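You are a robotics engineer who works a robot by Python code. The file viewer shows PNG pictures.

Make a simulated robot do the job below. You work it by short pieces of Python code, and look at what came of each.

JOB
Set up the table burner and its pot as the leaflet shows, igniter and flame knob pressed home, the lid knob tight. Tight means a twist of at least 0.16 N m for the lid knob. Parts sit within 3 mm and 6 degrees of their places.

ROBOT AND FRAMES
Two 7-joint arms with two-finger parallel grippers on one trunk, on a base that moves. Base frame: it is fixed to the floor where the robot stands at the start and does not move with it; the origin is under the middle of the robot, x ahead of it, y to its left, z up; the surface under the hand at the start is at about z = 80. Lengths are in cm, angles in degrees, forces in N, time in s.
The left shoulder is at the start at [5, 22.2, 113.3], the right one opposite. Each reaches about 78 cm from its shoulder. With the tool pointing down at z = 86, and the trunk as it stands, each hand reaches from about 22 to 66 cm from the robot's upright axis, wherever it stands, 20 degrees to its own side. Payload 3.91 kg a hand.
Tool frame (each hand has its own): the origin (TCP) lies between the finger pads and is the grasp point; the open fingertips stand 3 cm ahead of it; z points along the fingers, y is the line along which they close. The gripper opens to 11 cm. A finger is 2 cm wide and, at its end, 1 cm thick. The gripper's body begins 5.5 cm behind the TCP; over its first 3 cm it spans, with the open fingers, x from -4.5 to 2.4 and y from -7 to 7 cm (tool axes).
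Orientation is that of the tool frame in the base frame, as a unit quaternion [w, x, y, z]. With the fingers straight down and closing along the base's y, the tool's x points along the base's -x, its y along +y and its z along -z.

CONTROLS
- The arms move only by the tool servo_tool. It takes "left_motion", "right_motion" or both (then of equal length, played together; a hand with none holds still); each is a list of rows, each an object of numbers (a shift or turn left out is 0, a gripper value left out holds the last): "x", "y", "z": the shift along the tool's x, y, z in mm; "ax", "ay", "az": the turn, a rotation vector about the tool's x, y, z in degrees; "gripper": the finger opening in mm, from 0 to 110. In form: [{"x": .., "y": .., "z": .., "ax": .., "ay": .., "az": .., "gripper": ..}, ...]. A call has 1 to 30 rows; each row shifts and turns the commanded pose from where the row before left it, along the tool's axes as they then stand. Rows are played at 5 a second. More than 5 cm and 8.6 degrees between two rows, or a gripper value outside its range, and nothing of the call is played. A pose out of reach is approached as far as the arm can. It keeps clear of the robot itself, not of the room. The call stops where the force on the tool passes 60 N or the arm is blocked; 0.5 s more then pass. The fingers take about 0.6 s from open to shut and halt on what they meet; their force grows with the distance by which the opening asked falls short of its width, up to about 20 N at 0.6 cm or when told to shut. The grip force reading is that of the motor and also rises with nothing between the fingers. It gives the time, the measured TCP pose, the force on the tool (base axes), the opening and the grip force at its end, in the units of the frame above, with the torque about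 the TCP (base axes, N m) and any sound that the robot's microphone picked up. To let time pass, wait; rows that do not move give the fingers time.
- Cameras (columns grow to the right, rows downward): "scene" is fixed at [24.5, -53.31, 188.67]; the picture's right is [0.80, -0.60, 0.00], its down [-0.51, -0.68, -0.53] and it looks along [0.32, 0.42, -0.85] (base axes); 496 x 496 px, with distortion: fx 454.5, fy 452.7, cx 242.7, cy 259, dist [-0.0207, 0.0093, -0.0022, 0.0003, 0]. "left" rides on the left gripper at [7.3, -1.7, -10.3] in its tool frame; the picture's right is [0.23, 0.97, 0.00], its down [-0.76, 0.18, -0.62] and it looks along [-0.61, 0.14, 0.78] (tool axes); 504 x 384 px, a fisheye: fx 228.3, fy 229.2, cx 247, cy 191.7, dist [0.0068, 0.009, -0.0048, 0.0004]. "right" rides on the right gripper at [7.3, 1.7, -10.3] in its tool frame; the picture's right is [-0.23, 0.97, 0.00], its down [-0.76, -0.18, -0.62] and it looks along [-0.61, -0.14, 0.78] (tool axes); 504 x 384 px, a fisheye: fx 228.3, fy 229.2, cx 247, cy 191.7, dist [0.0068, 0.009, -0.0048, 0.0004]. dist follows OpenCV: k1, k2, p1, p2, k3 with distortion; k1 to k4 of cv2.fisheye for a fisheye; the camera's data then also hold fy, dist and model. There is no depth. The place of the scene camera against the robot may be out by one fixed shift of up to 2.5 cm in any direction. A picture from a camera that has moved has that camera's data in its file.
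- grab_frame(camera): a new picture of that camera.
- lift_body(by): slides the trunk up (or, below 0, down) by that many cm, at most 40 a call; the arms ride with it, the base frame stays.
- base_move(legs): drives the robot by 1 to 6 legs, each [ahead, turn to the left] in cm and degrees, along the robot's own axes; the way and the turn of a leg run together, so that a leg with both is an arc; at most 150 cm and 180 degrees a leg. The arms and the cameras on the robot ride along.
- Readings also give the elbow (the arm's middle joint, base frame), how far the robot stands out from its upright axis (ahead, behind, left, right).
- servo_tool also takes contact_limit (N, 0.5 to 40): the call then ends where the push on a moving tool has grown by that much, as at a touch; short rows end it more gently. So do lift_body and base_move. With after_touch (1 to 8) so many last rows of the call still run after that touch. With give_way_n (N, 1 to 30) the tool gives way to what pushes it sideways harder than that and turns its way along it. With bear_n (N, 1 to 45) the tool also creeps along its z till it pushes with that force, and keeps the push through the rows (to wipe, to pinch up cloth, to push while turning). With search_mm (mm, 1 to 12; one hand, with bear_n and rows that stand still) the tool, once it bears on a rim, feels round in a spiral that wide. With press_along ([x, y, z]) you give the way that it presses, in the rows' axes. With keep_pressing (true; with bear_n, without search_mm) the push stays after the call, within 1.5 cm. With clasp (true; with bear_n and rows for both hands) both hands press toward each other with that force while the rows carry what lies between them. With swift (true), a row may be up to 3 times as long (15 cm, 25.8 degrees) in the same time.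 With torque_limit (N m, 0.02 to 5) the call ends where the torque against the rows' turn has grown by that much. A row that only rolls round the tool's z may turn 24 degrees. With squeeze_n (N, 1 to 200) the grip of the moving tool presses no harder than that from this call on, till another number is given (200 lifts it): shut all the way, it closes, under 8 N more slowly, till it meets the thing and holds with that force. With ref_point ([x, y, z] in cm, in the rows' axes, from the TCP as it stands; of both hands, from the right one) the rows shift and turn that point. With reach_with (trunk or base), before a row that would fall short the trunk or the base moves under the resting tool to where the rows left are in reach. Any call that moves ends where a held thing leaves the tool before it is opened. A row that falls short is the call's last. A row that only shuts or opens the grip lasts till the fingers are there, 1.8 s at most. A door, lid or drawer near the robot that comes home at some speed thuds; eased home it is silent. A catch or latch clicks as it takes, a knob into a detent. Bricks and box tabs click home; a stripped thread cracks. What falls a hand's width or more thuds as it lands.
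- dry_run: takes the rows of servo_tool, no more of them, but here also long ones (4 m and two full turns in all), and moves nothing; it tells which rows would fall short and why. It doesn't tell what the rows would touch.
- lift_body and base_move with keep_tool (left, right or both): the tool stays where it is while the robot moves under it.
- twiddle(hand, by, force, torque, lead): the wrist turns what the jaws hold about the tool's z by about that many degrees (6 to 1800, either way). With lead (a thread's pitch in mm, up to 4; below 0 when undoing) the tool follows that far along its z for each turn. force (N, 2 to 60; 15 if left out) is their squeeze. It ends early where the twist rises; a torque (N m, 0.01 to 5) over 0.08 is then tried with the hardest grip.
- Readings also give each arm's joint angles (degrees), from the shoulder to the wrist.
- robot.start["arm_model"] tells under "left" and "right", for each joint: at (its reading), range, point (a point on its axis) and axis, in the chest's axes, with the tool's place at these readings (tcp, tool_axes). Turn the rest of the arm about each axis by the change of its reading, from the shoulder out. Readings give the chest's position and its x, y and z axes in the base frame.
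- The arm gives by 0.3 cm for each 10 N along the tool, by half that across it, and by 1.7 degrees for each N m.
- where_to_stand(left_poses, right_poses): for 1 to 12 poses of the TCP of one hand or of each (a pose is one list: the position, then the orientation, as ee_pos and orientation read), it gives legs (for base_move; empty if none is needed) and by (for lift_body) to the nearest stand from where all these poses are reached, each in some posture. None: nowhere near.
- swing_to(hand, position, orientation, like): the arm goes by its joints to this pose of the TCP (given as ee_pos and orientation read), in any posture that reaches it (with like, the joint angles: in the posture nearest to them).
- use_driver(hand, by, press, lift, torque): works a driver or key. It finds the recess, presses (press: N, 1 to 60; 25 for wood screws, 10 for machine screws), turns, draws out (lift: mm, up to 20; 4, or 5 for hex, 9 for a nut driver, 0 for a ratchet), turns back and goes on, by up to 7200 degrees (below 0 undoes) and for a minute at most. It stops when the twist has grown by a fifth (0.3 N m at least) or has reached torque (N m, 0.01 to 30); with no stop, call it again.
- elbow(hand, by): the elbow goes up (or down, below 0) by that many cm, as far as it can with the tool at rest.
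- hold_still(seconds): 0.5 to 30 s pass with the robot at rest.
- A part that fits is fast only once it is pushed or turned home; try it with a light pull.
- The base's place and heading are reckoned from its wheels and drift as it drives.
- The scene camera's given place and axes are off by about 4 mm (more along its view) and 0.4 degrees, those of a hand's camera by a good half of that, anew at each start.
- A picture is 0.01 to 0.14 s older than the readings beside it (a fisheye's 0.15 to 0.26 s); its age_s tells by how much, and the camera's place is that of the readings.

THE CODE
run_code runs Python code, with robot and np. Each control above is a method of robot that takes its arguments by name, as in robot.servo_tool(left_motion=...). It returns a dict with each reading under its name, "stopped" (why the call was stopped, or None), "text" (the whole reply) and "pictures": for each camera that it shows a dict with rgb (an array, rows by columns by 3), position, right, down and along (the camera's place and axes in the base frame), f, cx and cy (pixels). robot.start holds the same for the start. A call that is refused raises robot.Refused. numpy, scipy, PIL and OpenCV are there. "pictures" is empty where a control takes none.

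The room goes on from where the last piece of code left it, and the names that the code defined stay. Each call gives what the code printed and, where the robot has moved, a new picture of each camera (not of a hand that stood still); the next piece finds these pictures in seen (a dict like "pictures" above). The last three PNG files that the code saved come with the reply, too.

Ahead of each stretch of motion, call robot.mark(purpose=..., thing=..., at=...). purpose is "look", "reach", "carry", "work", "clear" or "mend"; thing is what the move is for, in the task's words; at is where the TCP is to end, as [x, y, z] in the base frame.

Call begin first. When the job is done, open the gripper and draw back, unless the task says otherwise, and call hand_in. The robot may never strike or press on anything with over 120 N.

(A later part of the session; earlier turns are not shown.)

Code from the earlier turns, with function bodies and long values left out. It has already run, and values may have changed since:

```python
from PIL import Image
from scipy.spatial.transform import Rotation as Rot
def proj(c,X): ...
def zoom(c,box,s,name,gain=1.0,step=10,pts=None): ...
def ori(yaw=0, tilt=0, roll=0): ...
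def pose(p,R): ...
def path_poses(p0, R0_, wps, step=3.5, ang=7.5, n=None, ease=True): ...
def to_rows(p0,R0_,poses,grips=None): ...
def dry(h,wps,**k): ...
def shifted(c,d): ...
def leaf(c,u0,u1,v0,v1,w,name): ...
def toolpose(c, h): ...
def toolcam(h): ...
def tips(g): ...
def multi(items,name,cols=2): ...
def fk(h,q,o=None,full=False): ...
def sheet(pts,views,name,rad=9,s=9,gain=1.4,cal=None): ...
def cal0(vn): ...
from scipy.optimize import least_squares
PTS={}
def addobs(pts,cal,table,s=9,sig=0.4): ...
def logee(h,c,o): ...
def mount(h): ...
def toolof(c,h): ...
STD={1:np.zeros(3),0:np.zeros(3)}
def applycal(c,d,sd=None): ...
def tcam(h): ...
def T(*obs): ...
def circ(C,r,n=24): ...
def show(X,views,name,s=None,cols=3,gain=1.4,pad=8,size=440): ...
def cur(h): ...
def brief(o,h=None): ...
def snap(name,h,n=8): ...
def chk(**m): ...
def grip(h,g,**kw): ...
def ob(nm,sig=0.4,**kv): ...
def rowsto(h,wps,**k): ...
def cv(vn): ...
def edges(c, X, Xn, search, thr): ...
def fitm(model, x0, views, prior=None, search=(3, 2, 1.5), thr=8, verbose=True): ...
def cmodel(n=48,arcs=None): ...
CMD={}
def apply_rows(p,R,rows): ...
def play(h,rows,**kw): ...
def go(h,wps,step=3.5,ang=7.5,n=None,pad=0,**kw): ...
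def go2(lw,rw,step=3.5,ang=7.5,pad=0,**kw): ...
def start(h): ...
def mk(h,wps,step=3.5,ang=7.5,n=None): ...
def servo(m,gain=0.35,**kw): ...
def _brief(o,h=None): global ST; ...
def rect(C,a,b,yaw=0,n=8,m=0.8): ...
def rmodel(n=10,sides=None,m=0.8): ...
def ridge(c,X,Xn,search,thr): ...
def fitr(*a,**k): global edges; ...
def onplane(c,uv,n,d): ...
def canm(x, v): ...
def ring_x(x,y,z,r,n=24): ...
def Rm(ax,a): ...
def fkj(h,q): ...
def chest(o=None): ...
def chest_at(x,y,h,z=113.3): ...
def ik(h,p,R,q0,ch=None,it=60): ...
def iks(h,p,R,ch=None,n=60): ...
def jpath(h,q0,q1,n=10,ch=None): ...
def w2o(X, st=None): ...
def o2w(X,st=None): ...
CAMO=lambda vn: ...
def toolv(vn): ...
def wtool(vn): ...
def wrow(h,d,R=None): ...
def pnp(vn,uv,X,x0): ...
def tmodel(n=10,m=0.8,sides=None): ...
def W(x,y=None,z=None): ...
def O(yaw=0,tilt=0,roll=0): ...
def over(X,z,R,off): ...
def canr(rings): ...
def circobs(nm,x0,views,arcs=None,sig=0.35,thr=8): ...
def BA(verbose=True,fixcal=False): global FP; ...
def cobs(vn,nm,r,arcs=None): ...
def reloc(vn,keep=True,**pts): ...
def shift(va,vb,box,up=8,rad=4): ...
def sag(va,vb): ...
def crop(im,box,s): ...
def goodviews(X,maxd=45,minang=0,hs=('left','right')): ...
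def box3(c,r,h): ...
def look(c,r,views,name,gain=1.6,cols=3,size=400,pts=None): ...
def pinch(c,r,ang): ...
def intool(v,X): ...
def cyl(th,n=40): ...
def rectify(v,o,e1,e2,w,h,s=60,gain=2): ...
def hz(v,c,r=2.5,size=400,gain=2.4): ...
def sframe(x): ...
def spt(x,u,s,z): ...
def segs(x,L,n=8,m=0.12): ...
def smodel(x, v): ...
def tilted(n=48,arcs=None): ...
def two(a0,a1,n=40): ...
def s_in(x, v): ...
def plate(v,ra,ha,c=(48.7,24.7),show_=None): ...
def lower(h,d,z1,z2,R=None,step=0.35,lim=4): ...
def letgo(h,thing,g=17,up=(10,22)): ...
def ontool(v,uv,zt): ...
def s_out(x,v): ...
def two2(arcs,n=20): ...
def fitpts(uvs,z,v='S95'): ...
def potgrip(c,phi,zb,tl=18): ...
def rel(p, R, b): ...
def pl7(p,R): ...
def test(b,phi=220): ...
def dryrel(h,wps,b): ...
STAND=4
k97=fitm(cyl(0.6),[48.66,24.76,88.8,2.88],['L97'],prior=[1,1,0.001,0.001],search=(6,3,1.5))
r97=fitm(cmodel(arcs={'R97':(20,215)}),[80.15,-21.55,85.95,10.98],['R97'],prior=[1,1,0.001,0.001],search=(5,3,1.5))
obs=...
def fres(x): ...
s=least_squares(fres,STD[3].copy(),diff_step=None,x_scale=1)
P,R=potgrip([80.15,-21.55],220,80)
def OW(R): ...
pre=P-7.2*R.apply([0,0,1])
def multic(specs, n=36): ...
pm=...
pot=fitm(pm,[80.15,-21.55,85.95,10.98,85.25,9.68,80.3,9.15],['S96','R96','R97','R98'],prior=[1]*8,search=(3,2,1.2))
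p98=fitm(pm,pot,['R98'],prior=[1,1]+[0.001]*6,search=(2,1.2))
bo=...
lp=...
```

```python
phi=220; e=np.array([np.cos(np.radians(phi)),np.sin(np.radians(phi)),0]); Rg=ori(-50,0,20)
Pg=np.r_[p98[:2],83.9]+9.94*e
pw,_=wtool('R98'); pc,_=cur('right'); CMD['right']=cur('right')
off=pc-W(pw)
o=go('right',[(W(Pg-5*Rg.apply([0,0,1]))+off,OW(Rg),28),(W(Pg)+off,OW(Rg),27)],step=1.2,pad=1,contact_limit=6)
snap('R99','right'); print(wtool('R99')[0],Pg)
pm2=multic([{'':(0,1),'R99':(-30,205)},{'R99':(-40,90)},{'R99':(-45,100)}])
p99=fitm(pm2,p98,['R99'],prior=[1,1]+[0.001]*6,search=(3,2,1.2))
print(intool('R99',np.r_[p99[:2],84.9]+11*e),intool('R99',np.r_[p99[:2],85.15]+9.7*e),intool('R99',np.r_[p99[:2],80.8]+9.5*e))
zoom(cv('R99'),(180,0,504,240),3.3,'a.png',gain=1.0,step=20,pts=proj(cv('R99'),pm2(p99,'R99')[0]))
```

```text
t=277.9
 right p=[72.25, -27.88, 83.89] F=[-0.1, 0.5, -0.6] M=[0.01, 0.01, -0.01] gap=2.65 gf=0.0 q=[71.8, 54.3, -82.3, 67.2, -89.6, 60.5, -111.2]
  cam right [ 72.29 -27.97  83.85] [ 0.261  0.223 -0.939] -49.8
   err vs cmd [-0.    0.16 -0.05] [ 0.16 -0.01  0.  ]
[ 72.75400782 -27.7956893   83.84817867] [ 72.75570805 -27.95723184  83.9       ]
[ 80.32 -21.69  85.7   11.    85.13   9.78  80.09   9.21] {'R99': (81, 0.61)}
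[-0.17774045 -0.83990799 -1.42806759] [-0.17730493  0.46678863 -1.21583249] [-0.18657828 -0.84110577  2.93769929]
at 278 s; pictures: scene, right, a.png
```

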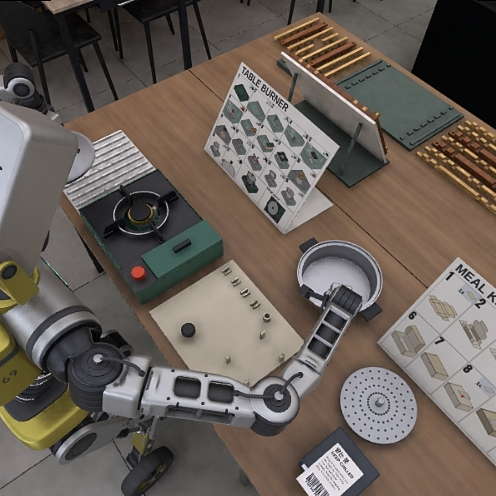

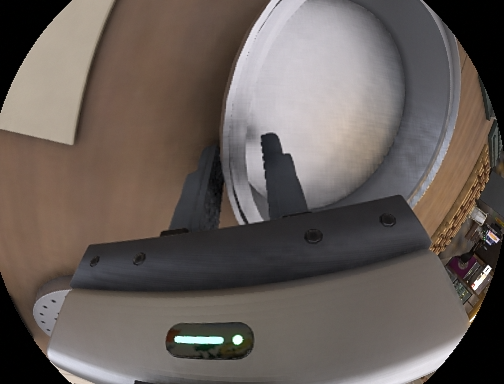

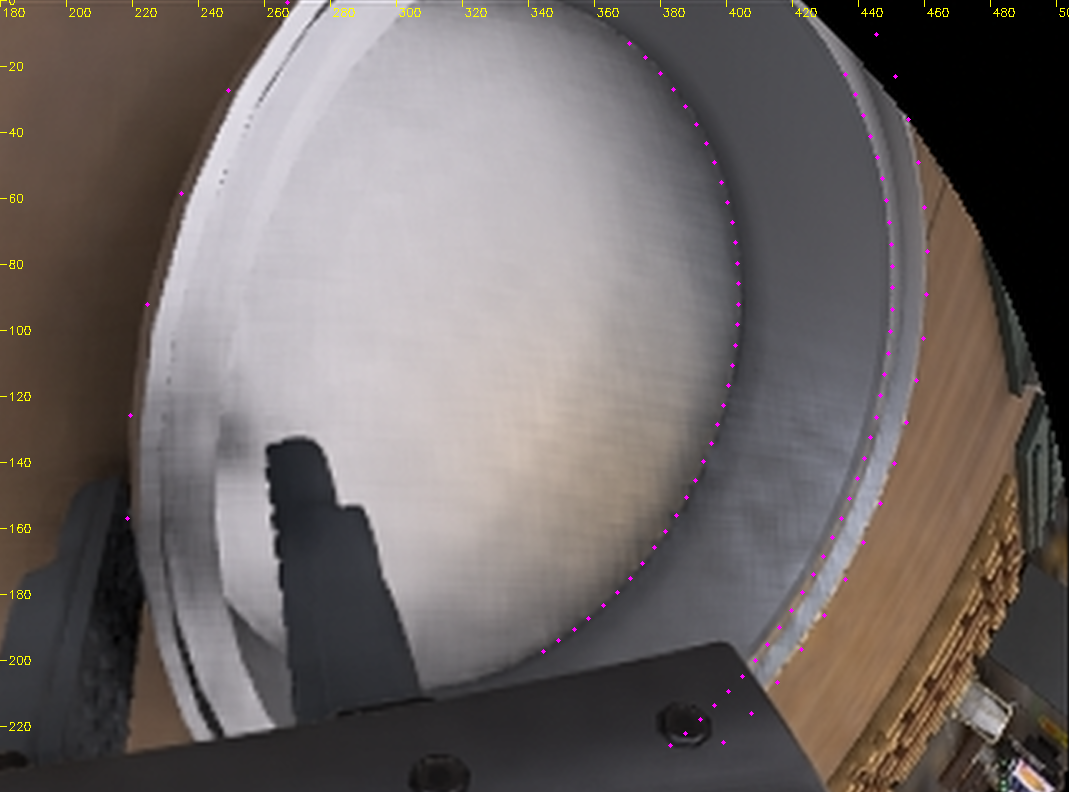

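```python
CMD['right']=cur('right')
o=play('right',[dict(x=-1.3,y=-0.5,gripper=22),dict(gripper=0),dict(x=0.0)],squeeze_n=200)
snap('R100','right')
robot.mark(purpose='carry',thing='pot',at=W(41.3,18.1,94.3).tolist())
o=play('right',[wrow('right',[0,0,d]) for d in (0.3,0.5,0.6,0.6)]+[dict(x=0.0)]*2)
for v,h in (('R101','right'),('S101','scene')): snap(v,h)
print(wtool('R101')[0],wtool('R101')[1].apply([0,0,1]))
a=zoom(cv('R100'),(200,0,480,240),2,None,step=20); b=zoom(cv('R101'),(200,0,480,240),2,None,step=20)
Image.fromarray(np.hstack([a,b])).save('a.png')
```

```text
t=278.8
 right p=[72.43, -28.07, 83.75] F=[0.9, -1.1, 0.2] M=[-0.34, 0.45, 0.01] gap=1.07 gf=19.8 q=[72.2, 53.8, -82.5, 66.3, -89.8, 61.6, -111.3]
  cam right [ 72.25 -27.97  83.78] [ 0.248  0.213 -0.945] -49.9
   err vs cmd [-0.09  0.13 -0.05] [-0.6   0.85 -0.05]
t=280.7
 right p=[72.39, -27.98, 85.77] F=[0.0, -0.2, -6.3] M=[-0.39, 0.51, -0.01] gap=1.07 gf=19.7 q=[73.7, 55.4, -81.7, 68.7, -89.7, 63.1, -110.6]
  cam right [ 72.27 -28.1   85.71] [ 0.26   0.222 -0.94 ] -49.8
   err vs cmd [-0.03 -0.04 -0.11] [ 0.14 -0.21  0.06]
[ 72.73403523 -27.92356141  85.70520786] [ 0.26049215  0.22156634 -0.93970857]
at 281 s; pictures: scene, right, a.png
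```

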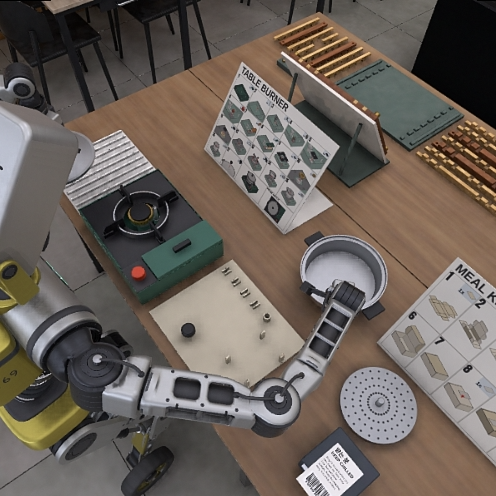

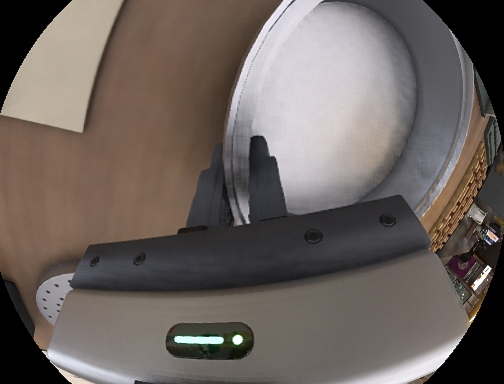

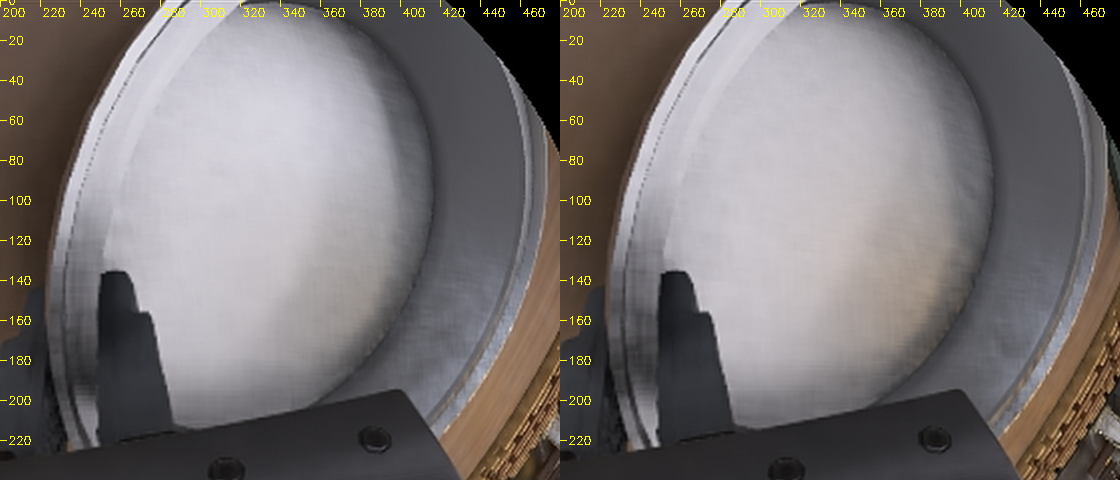

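```python
PZ=[(5.72,11.0),(5.15,9.76),(0.2,9.2)]
def potm(specs,n=36):
    def m(x,v):
        Q=Rot.from_rotvec(np.radians([x[3],x[4],0])); X=[];Xn=[]
        for (z,r),s in zip(PZ,specs):
            if v not in s: continue
            for arc in s[v]:
                a=np.radians(np.linspace(*arc,max(4,int(abs(arc[1]-arc[0])/5)))); f=lambda a:x[:3]+Q.apply(np.c_[r*np.cos(a),r*np.sin(a),z+0*a])
                X.append(f(a)); Xn.append(f(a+0.01))
        return np.vstack(X),np.vstack(Xn)
    return m
pm3=potm([{'S101':[(-65,70),(108,200)],'R101':[(-30,30),(150,210)]},{'S101':[(-60,135)],'R101':[(-35,45)]},{'S101':[(-45,125)],'R101':[(-45,100)]}])
best=None
for t in (3,5,7):
    Q=Rot.from_rotvec(np.radians(t)*np.array([0.643,-0.766,0])); g=np.r_[80.37,-21.6,81.9]+10*e+[0,0,4]; c0=g+Q.apply(-10*e-[0,0,4])
    x=fitm(pm3,np.r_[c0,t*0.643,-t*0.766],['S101','R101'],prior=[1,1,1,3,3],search=(4,2,1.2))
p101=x
multi([(cv('R101'),(200,0,480,240),2.2,1.0,proj(cv('R101'),pm3(x,'R101')[0])),(cv('S101'),(290,222,400,328),5,1.3,proj(cv('S101'),pm3(x,'S101')[0]))],'a.png')
zoom(cv('S101'),(292,222,398,328),9.5,'b.png',gain=1.3,step=5)
```

```text
[ 80.53 -22.04  82.63   2.23  -2.73] {'S101': (115, 0.15), 'R101': (50, 0.34)}
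[ 80.55 -22.03  82.64   2.19  -2.62] {'S101': (115, 0.14), 'R101': (48, 0.23)}
[ 79.75 -22.5   83.8    3.11  -2.94] {'S101': (111, 0.24), 'R101': (17, 0.2)}
at 281 s; pictures: a.png, b.png
```

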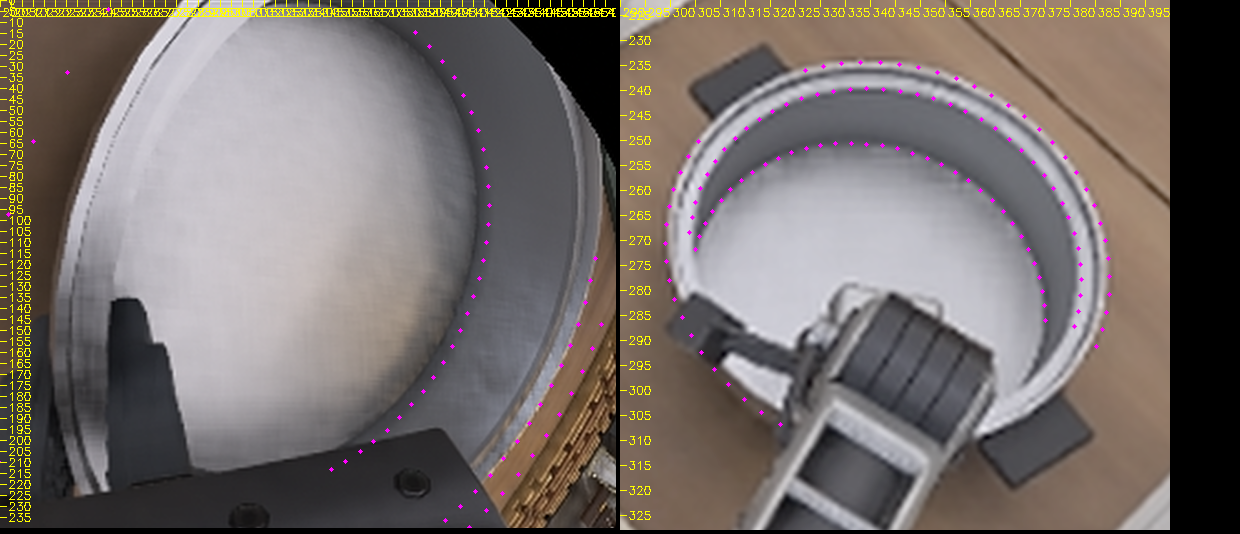

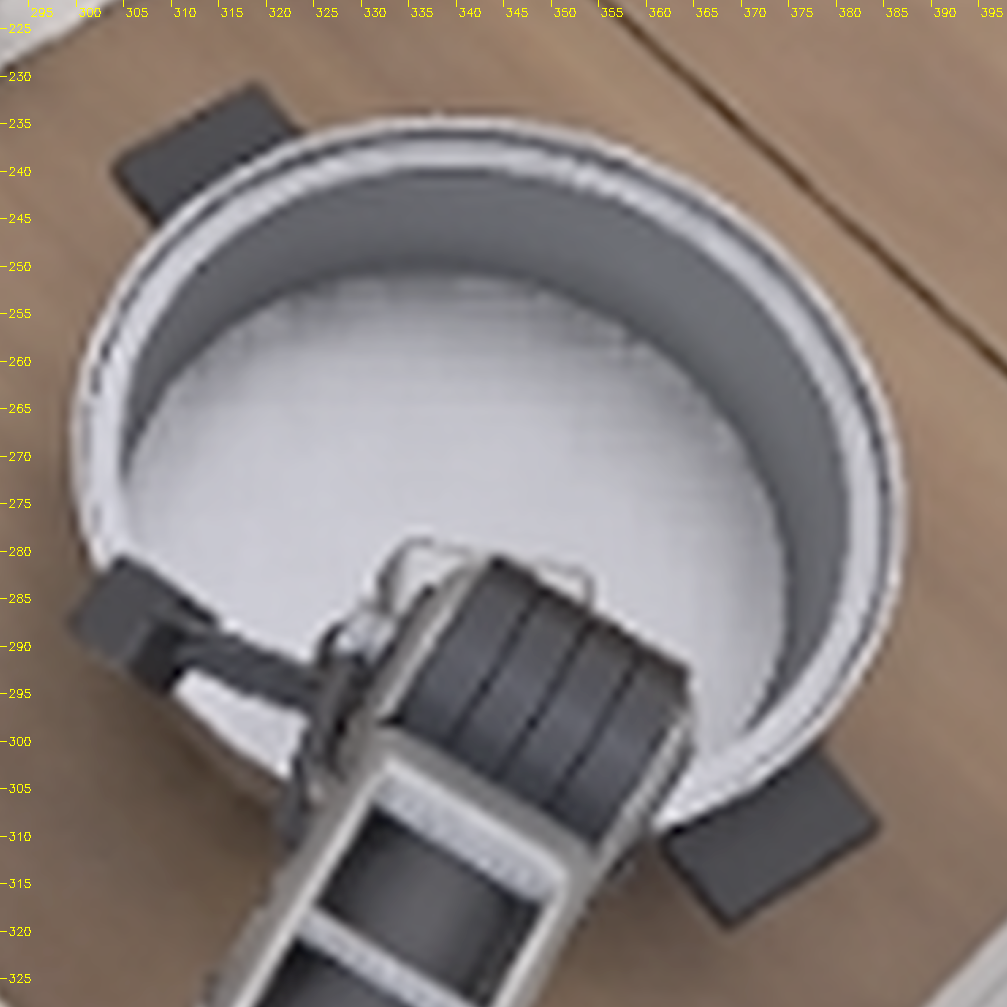

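```python
p101=fitm(pm3,[80.55,-22.03,82.64,2.19,-2.62],['S101','R101'],prior=[1,1,1,3,3],search=(2,1.2))
zoom(cv('R101'),(200,0,490,240),3.6,'a.png',step=20,pts=proj(cv('R101'),pm3(p101,'R101')[0]))
Q=Rot.from_rotvec(np.radians([p101[3],p101[4],0])); nq=Q.apply([0,0,1])
def handles(v,x,uvs):
    Q=Rot.from_rotvec(np.radians([x[3],x[4],0])); nq=Q.apply([0,0,1])
    X=Q.inv().apply(onplane(cv(v),np.array(uvs,float),nq,nq@x[:3]+4.55)-x[:3]); a=(X[0]+X[1])/2; b=(X[2]+X[3])/2
    print(X.round(2),((a+b)/2).round(2)); return np.degrees(np.arctan2(*(a-b)[1::-1]))
hy=handles('S101',p101,((303.5,239.8),(319,230.5),(384.8,309),(368.7,320.2))); print(hy)
Rpot=Q*Rot.from_euler('z',hy-90,degrees=True)
pt,Rt=wtool('R101'); POT_R=Rt.inv()*Rpot; POT_P=Rt.inv().apply(p101[:3]-pt); print(POT_P)
def potpose(c,yaw=0,tilt=(0,0)):
    Rp=Rot.from_rotvec(np.radians([*tilt,0]))*Rot.from_euler('z',yaw,degrees=True); Rt=Rp*POT_R.inv(); return W(np.array(c,float)-Rt.apply(POT_P)),OW(Rt)
wp=[potpose((80.3,-21.8,87),-2,(1,-1)),potpose((76,-18,92.5),-2),potpose((55,10,94),0),potpose((49.3,23,94),0),potpose((48.65,24.74,92),0)]
print(wp[-1][0],wp[-1][1].apply([0,0,1])); print(len(mk('right',wp,2.6))); dry('right',wp,step=2.6)
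```

```text
[ 80.53 -22.05  82.61   2.34  -2.85] {'S101': (114, 0.15), 'R101': (50, 0.37)}
[[ -1.36  13.65   4.55]
 [  3.83  13.36   4.55]
 [  1.65 -13.44   4.55]
 [ -3.53 -13.17   4.55]] [0.15 0.1  4.55]
85.3661155146739
[-0.52195452  8.10325479  6.23786515]
[40.88977788 18.11950419 95.71219585] [ 0.19711272  0.20011778 -0.95973926]
28
every row is in reach
at 281 s; pictures: scene, a.png
```

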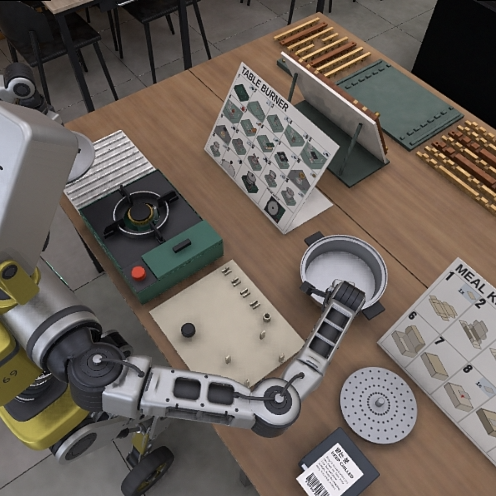

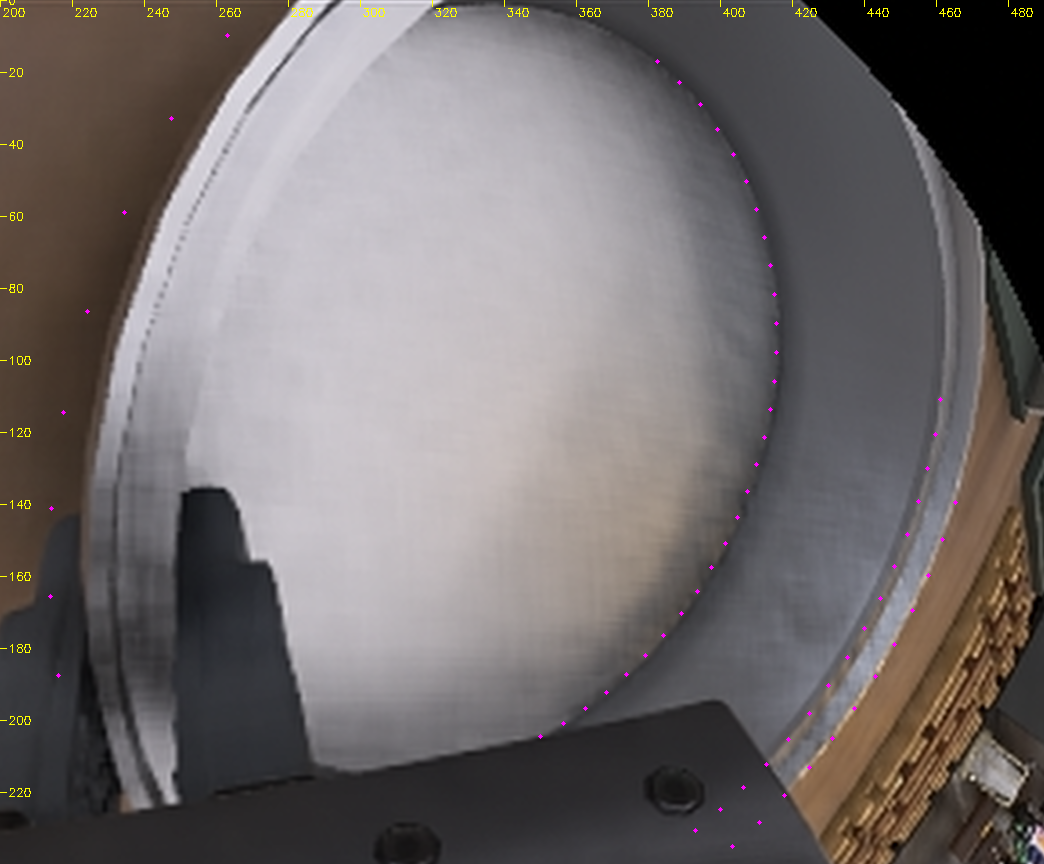

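```python
def potfull(specs):
    # x: 0-2 pos, 3-4 tilt, 5.. shape: z1,r1,z2,r3,z3,r4
    def m(x,v):
        Q=Rot.from_rotvec(np.radians([x[3],x[4],0])); X=[];Xn=[]
        for i,s in enumerate(specs):
            if v not in s: continue
            z,r=x[5+2*i],x[6+2*i]
            for arc in s[v]:
                a=np.radians(np.linspace(*arc,max(4,int(abs(arc[1]-arc[0])/4)))); f=lambda a:x[:3]+Q.apply(np.c_[r*np.cos(a),r*np.sin(a),z+0*a])
                X.append(f(a)); Xn.append(f(a+0.01))
        return np.vstack(X),np.vstack(Xn)
    return m
# near-side points by hand, intersected with the rim and ledge planes
for v in ('R98','R99'):
    print(v,cv(v)['position'].round(2))
sp=[{'R96':[(-110,200)],'R97':[(20,215)],'R98':[(-60,85),(150,250)],'R99':[(-20,35),(165,235)]},{'R96':[(-100,80)],'R98':[(-65,90),(235,255)],'R97':[(20,110)],'R99':[(-35,55),(222,240)]},{'R96':[(-70,45)],'R98':[(-65,110)],'R97':[(20,100)],'R99':[(-45,90)]}]
pf=potfull(sp)
x=np.r_[80.35,-21.55,80,0,0,5.72,10.95,5.15,9.72,0.2,9.2]
for v in ('R98','R99'):
    xv=fitm(pf,x+np.r_[0.1,0.0,np.zeros(9)],[v],prior=[1,1,.001,.001,.001,.001,1,1,1,1,1],search=(5,3,1.5))
    zoom(cv(v),(200,0,490,240),3.6,'a.png' if v=='R98' else 'b.png',step=20,pts=proj(cv(v),pf(xv,v)[0]))
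```

```text
R98 [ 65.56 -25.07 101.1 ]
R99 [ 67.12 -23.68  93.85]
[ 80.36 -21.57  80.     0.     0.     5.72  11.     5.11   9.76   0.32   8.99] {'R98': (138, 0.16)}
[ 80.2  -21.58  80.     0.     0.     5.72  10.78   5.4    9.65   0.25   9.05] {'R99': (78, 0.19)}
at 281 s; pictures: a.png, b.png
```

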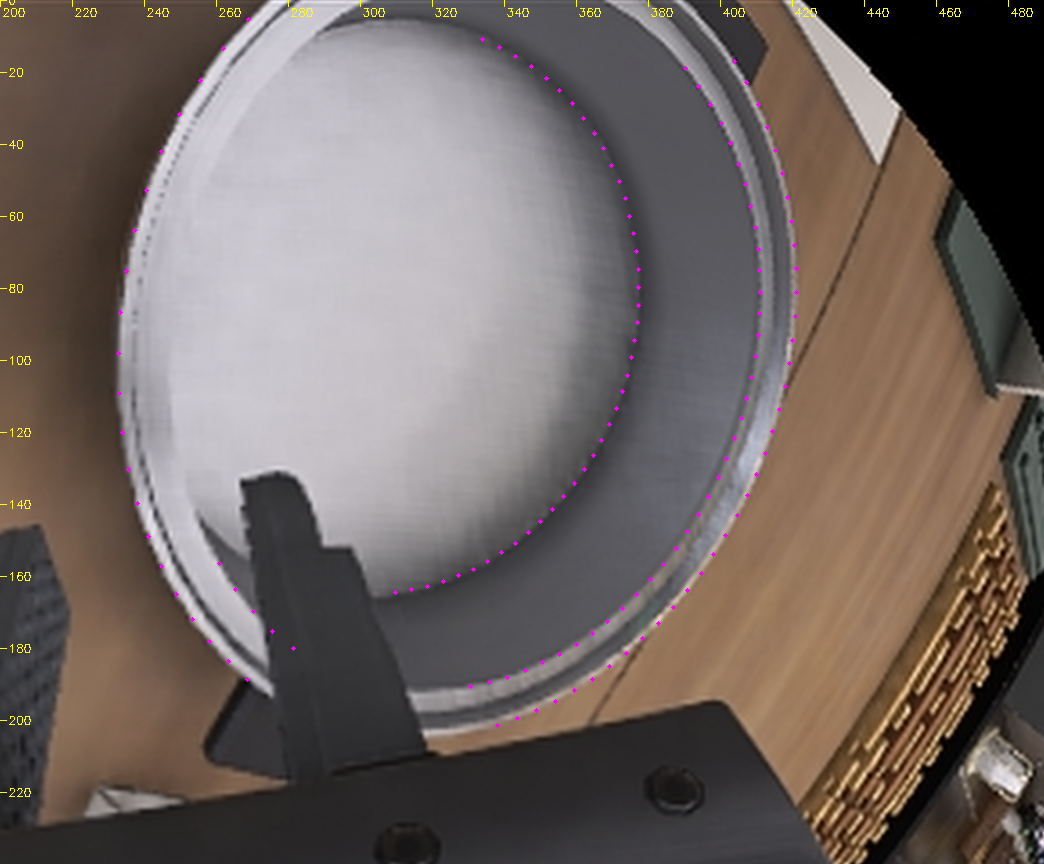

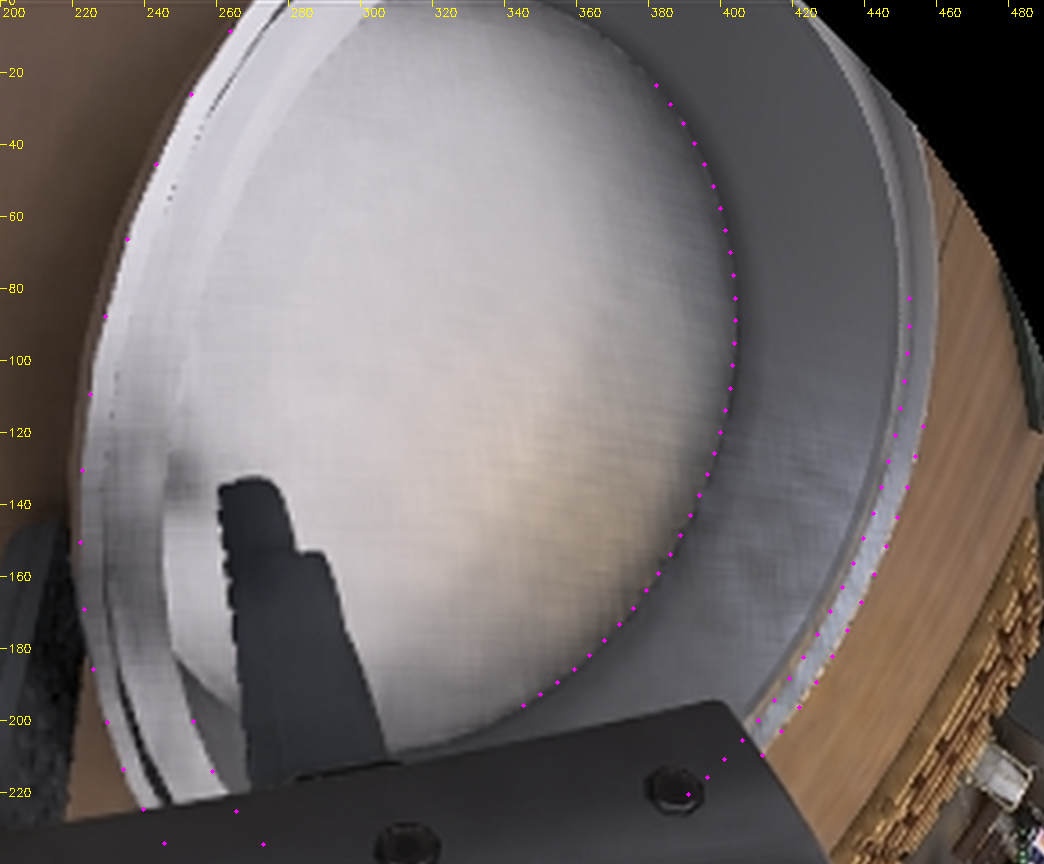

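```python
from scipy.spatial import cKDTree
shape=np.array([5.72,11.02,5.11,9.77,0.32,9.01])
def fitpick(v,picks,x0,pr):
    a=np.linspace(0,2*np.pi,1440)
    def f(x):
        Q=Rot.from_rotvec(np.radians([x[3],x[4],0])); r=[]
        for i,uv in enumerate(picks):
            U=proj(cv(v),x[:3]+Q.apply(np.c_[shape[2*i+1]*np.cos(a),shape[2*i+1]*np.sin(a),shape[2*i]+0*a]))
            for u in uv:
                k=np.argmin(((U-u)**2).sum(1)); k=min(k,len(a)-2); t=U[k+1]-U[k]; t/=np.linalg.norm(t); d=u-U[k]; r.append(d[0]*t[1]-d[1]*t[0])
        return np.r_[r,(x-x0)/pr]
    s=least_squares(f,x0,diff_step=1e-4); print(s.x.round(2),s.fun[:-5].round(1)); return s.x
x=fitpick('R101',[np.array([(266,25),(246,62),(232,100),(225,145),(227,190),(472,90),(470,120),(456,165),(430,205.)]),np.array([(462,85),(456,130),(440,170.)]),np.array([(417,95),(400,150),(360,200),(385,20.)])],np.array([80.6,-21.7,82.6,2,-2.5]),np.array([2,2,2,5,5]))
sp2=[{'R101':[(-25,35),(168,228)],'S101':[(-65,70),(108,200)]},{'R101':[(-30,50)],'S101':[(-60,135)]},{'R101':[(-45,85)],'S101':[(-45,125)]}]
pf=potfull(sp2)
xr=fitm(pf,np.r_[x,shape],['R101'],prior=[1,1,1,3,3]+[.0001]*6,search=(2,1.2))
xs=fitm(pf,xr,['S101'],prior=[1,1,.0001,3,3]+[.0001]*6,search=(3,2,1.2))
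xj=fitm(pf,xr,['R101','S101'],prior=[1,1,1,3,3]+[.0001]*6,search=(2,1.2))
zoom(cv('R101'),(200,0,490,240),3.6,'a.png',step=20,pts=proj(cv('R101'),pf(xr,'R101')[0]))
```

```text
[ 80.85 -21.93  82.57   1.9   -2.  ] [ 0.5  0.2 -0.8 -0.3  0.5  1.2 -0.6 -1.4  0.3 -0.1  0.6  1.2 -1.4  1.6 -1.4 -0.5]
[ 80.8  -21.88  82.65   1.66  -2.12   5.72  11.02   5.11   9.77   0.32   9.01] {'R101': (70, 0.18)}
[ 80.61 -21.99  82.65   1.84  -2.31   5.72  11.02   5.11   9.77   0.32   9.01] {'S101': (143, 0.21)}
[ 80.64 -21.96  82.79   1.55  -1.47   5.72  11.02   5.11   9.77   0.32   9.01] {'R101': (70, 0.19), 'S101': (143, 0.34)}
at 281 s; pictures: a.png
```

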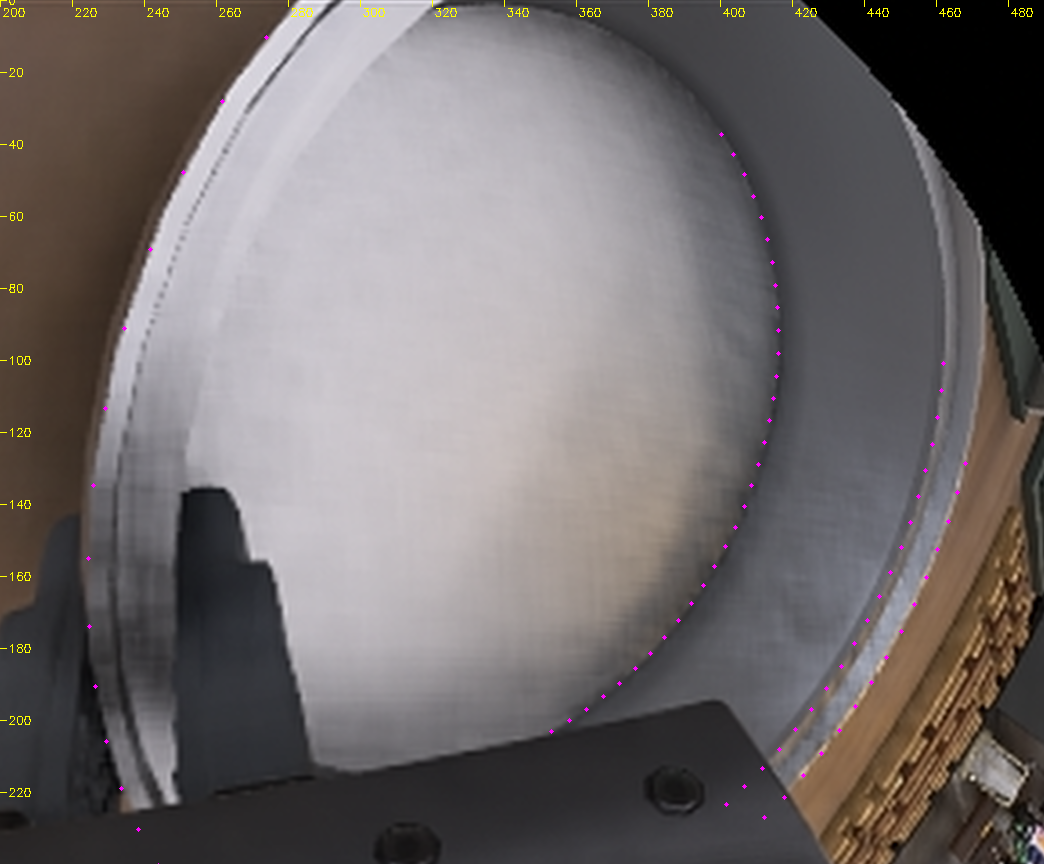

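```python
p101=np.r_[xr[:3],1.72,-2.2]
hy=handles('S101',np.r_[xs[:3],1.72,-2.2],((303.5,239.8),(319,230.5),(384.8,309),(368.7,320.2))); print(hy)
Rpot=Rot.from_rotvec(np.radians([1.72,-2.2,0]))*Rot.from_euler('z',hy-90,degrees=True)
POT_R=Rt.inv()*Rpot; POT_P=Rt.inv().apply(p101[:3]-pt); print(POT_P)
wp=[potpose((80.3,-21.6,87),-4,(1,-1.3)),potpose((75,-18,92),-3),potpose((57,6,93.8),0),potpose((49.6,22.5,93.6),0),potpose((48.65,24.74,91.8),0)]
n=len(mk('right',wp,2.6)); print(n)
o=go('right',wp,step=2.6,pad=1)
for v,h in (('R102','right'),('L102','left'),('S102','scene')): snap(v,h)
zoom(cv('S102'),(80,150,220,290),7.5,'a.png',gain=1.4)
zoom(cv('L102'),(0,0,150,200),5,'b.png',gain=1.4)
```

```text
[[ -1.44  13.59   4.55]
 [  3.78  13.31   4.55]
 [  1.44 -13.57   4.55]
 [ -3.75 -13.31   4.55]] [0.01 0.01 4.55]
85.05208323767121
[-0.56750534  8.40795634  6.314373  ]
27
t=286.6
 right p=[40.74, 17.89, 95.51] F=[0.4, 0.4, -5.1] M=[-0.4, 0.47, 0.01] gap=1.07 gf=20.0 q=[88.7, -2.6, -88.1, 105.4, -107.5, 86.6, -18.5]
  cam right [40.69 17.91 95.4 ] [ 0.214  0.216 -0.953] -44.5
   err vs cmd [0.06 0.06 0.06] [ 0.17 -0.56  0.25]
at 287 s; pictures: scene, right, a.png, b.png
```

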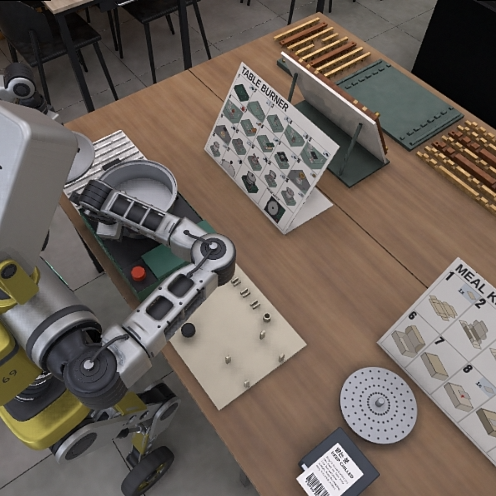

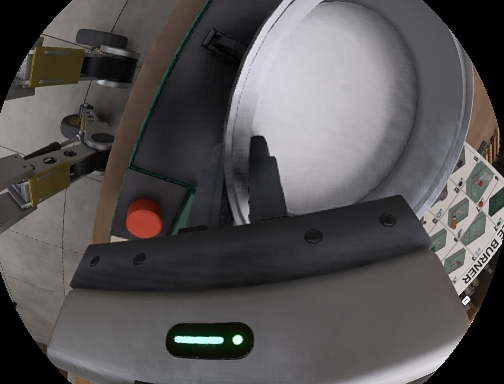

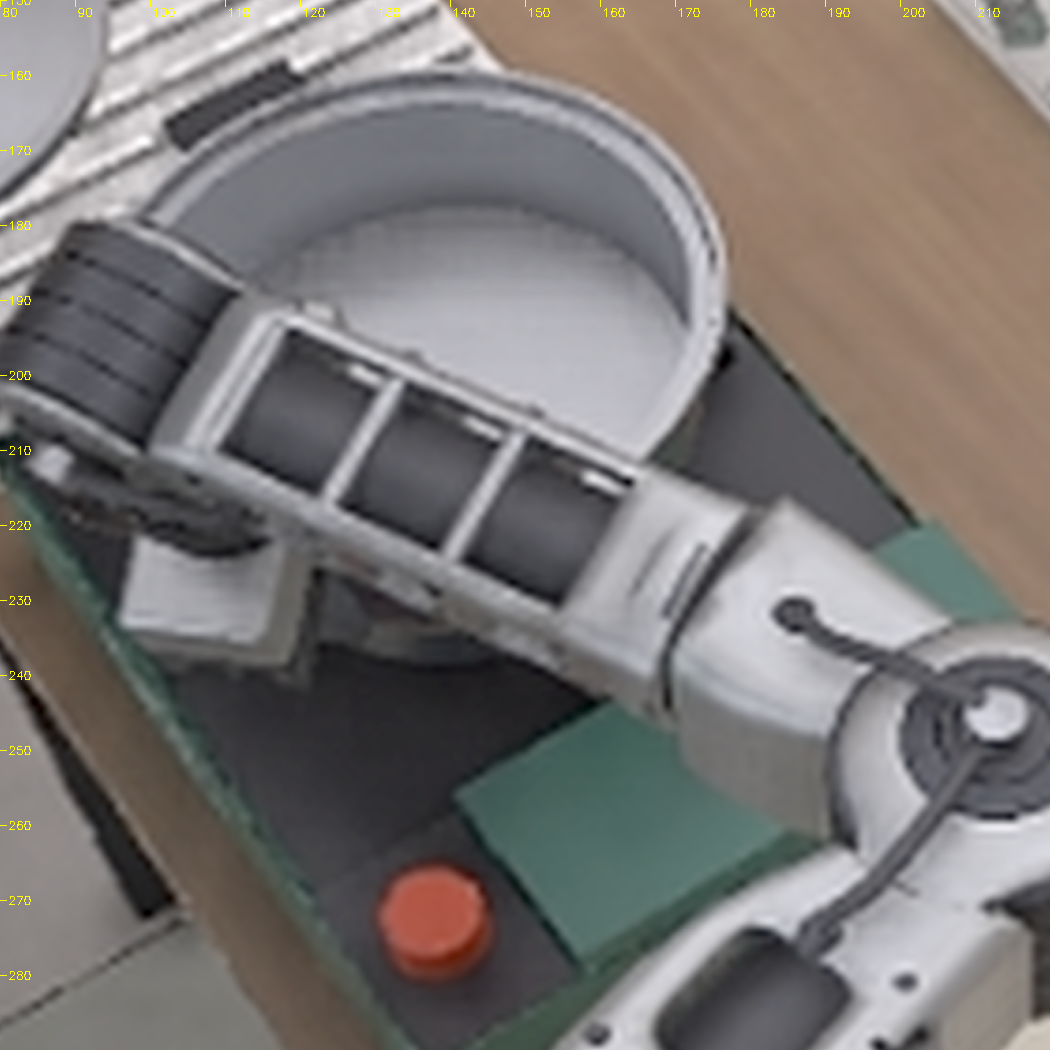

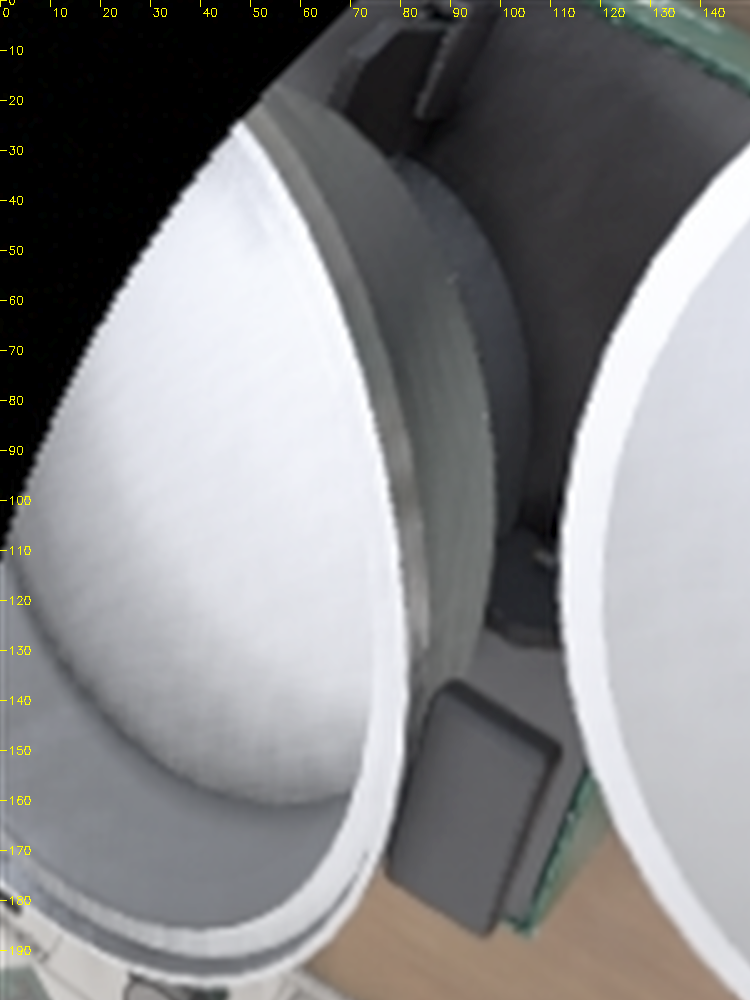

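```python
p,R=wtool('R102'); c0=p+R.apply(POT_P); t0=np.degrees((R*POT_R).as_rotvec()); print('from hand',c0.round(2),t0.round(2))
sp3=[{'R102':[(-20,40),(173,233)],'S102':[(-45,70),(108,140)],'L102':[(0,185)]},{'R102':[(-25,55)],'S102':[(-40,135)],'L102':[(0,90)]},{'R102':[(-40,90)],'S102':[(-20,125)],'L102':[(-40,60)]}]
pf=potfull(sp3); pr=[1,1,1,3,3]+[.0001]*6
xr=fitm(pf,np.r_[c0,t0[:2],shape],['R102'],prior=pr,search=(2,1.2))
xs=fitm(pf,xr,['S102'],prior=[1,1,.0001,.0001,.0001]+[.0001]*6,search=(3,2,1.2))
xl=fitm(pf,xr,['L102'],prior=[1,1,.0001,.0001,.0001]+[.0001]*6,search=(4,2,1.2))
xsl=fitm(pf,(xs+xl)/2,['S102','L102'],prior=pr,search=(3,2,1.2))
print('burner axis in scene view')
fitm(two2([(10,75),(105,165),(195,255)]),[48.7,24.7,88.8,7.11,7.47],['S97'],prior=[1,1,0.001,0.3,0.3],search=(1.2,1))
fitm(cmodel(),[48.6,24.75,86.75,4.94],['S64'],prior=[1,1,0.001,0.3],search=(2,1.2))
fitm(cmodel(),[48.6,24.75,88.2,3.36],['S71'],prior=[1,1,0.001,0.3],search=(2,1.2))
multi([(cv('S102'),(90,150,190,225),6,1.2,proj(cv('S102'),pf(xsl,'S102')[0])),(cv('L102'),(0,15,120,205),4,1.0,proj(cv('L102'),pf(xsl,'L102')[0]))],'a.png')
zoom(cv('R102'),(95,0,260,245),4.2,'b.png',gain=2,pts=proj(cv('R102'),np.array([PTS['FR'],[38.45,8.2,89.2],[36.85,23.95,87.93],[36.85,25.5,87.93],[35.52,12.4,86.9],[35.52,20,86.9],[35.52,28,86.9]])))
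```

```text
from hand [48.71 24.85 91.95] [ 0.17 -0.56  0.25]
[48.78 24.85 91.86  0.3  -0.8   5.72 11.02  5.11  9.77  0.32  9.01] {'R102': (65, 0.16)}
[48.82 24.68 91.86  0.3  -0.8   5.72 11.02  5.11  9.77  0.32  9.01] {'S102': (109, 0.19)}
[48.68 24.83 91.86  0.3  -0.8   5.72 11.02  5.11  9.77  0.32  9.01] {'L102': (83, 0.22)}
[48.9  24.81 91.64  0.72 -1.13  5.72 11.02  5.11  9.77  0.32  9.01] {'S102': (109, 0.21), 'L102': (89, 0.2)}
burner axis in scene view
[48.7  24.56 88.8   7.04  7.58] {'S97': (120, 0.1)}
[48.57 24.69 86.75  4.91] {'S64': (45, 0.11)}
[48.62 24.88 88.2   3.39] {'S71': (48, 0.08)}
at 287 s; pictures: a.png, b.png
```

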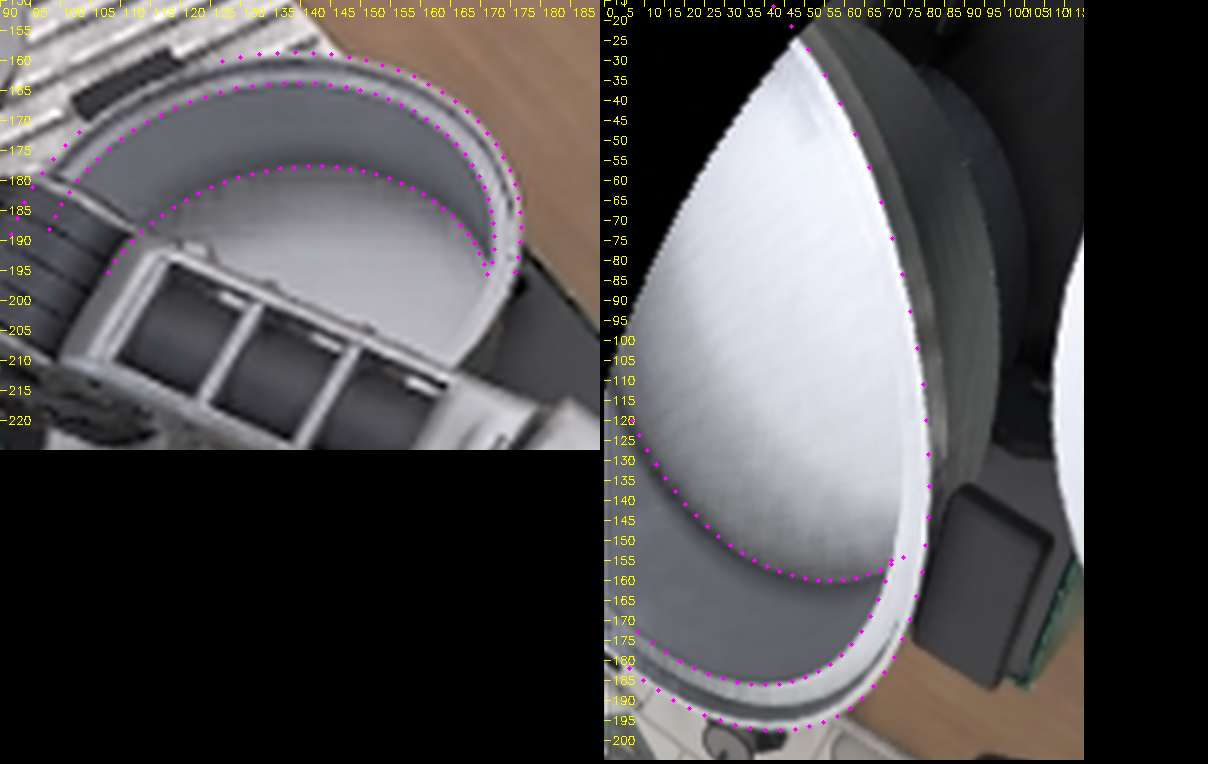

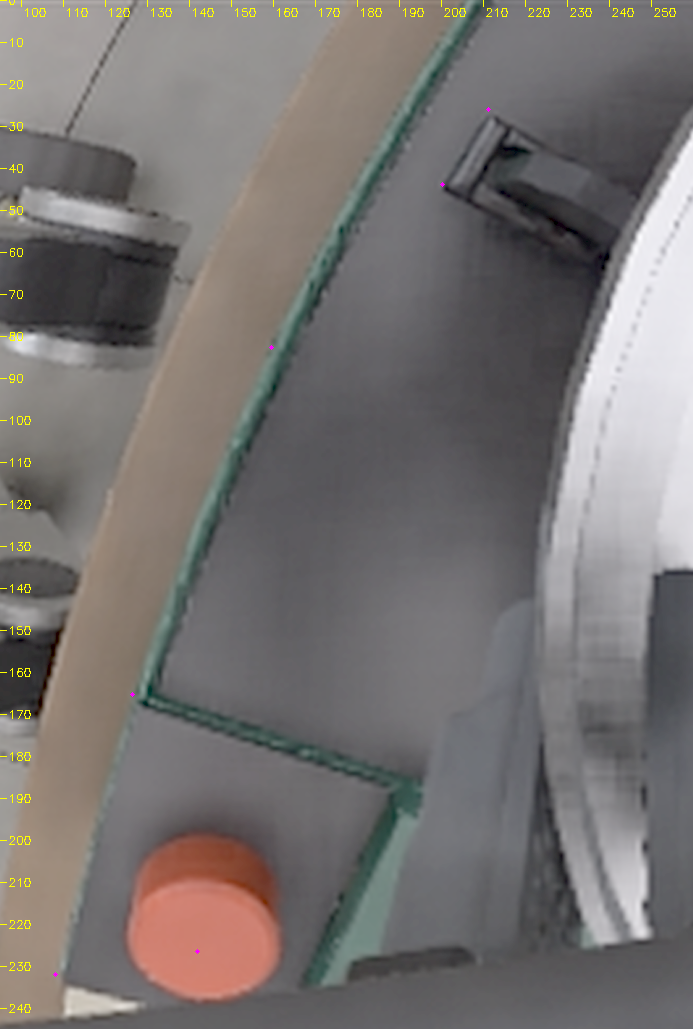

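```python
X=onplane(cv('L102'),np.array([(109.5,151),(97.5,187.5)]),[0,0,1],91.86+4.6); m=X.mean(0)-xl[:3]; print(X.round(2),np.degrees(np.arctan2(m[1],m[0])))
X=onplane(cv('S102'),np.array([(102,166),(118.3,157.7)]),[0,0,1],91.86+4.6); m=X.mean(0)-xs[:3]; print(X.round(2),np.degrees(np.arctan2(m[1],m[0])))
p,R=cur('right'); CMD['right']=(p,R)
cb=p+R.apply(POT_P); dR=Rot.from_rotvec(np.radians([-0.3,0.75,-0.2])); R1=dR*R
p1=cb+[-0.10,-0.07,0]-R1.apply(POT_P)
o=go('right',[(p1-[0,0,0.6],R1),(p1-[0,0,2.0],R1)],step=0.25,contact_limit=4)
for v,h in (('R103','right'),('L103','left'),('S103','scene')): snap(v,h)
p,R=wtool('R103'); c0=p+R.apply(POT_P); t0=np.degrees((R*POT_R).as_rotvec()); print('from hand',c0.round(2),t0.round(2))
def potfit(n,c0,t0=(0,0),views='RSL',sarc=None):
    sp=[{k[0]+n:a for k,a in s.items()} for s in sp3]
    if sarc: 
        for s,a in zip(sp,sarc): s['S'+n]=a
    pf=potfull(sp); x0=np.r_[c0[:3],t0[:2],shape]
    if 'R' in views: x0=fitm(pf,x0,['R'+n],prior=pr,search=(2,1.2))
    for k in 'SL':
        if k in views: fitm(pf,x0,[k+n],prior=[1,1,.0001,.0001,.0001]+[.0001]*6,search=(3,2,1.2))
    if 'S' in views and 'L' in views: return fitm(pf,x0,['S'+n,'L'+n],prior=pr,search=(3,2,1.2))
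x103=potfit('103',c0,t0)
```

```text
[[46.06 38.11 96.46]
 [51.32 38.23 96.46]] 89.9734008976997
[[46.37 38.31 96.46]
 [51.39 38.4  96.46]] 89.75067480537994
t=288.3
 right p=[40.62, 17.86, 94.48] F=[-0.3, 0.1, -5.0] M=[-0.26, 0.48, 0.06] gap=1.07 gf=20.6 q=[87.7, -2.6, -88.8, 105.1, -107.6, 86.0, -18.2]
 | stopped in row 6 (right hand): the force on the tool changed by as much as was asked; the commanded pose now lies on the row's line, as far along as the tool got
  cam right [40.42 17.76 94.49] [ 0.198  0.21  -0.958] -45.3
from hand [48.43 24.61 90.86] [-0.09  0.56 -0.28]
[48.44 24.61 90.86 -0.14  0.56  5.72 11.02  5.11  9.77  0.32  9.01] {'R103': (69, 0.19)}
[48.6  24.49 90.86 -0.14  0.56  5.72 11.02  5.11  9.77  0.32  9.01] {'S103': (112, 0.13)}
[48.49 24.67 90.86 -0.14  0.56  5.72 11.02  5.11  9.77  0.32  9.01] {'L103': (87, 0.27)}
[48.7  24.67 90.6   0.63 -0.05  5.72 11.02  5.11  9.77  0.32  9.01] {'S103': (111, 0.18), 'L103': (88, 0.23)}
at 288 s; pictures: scene, right
```

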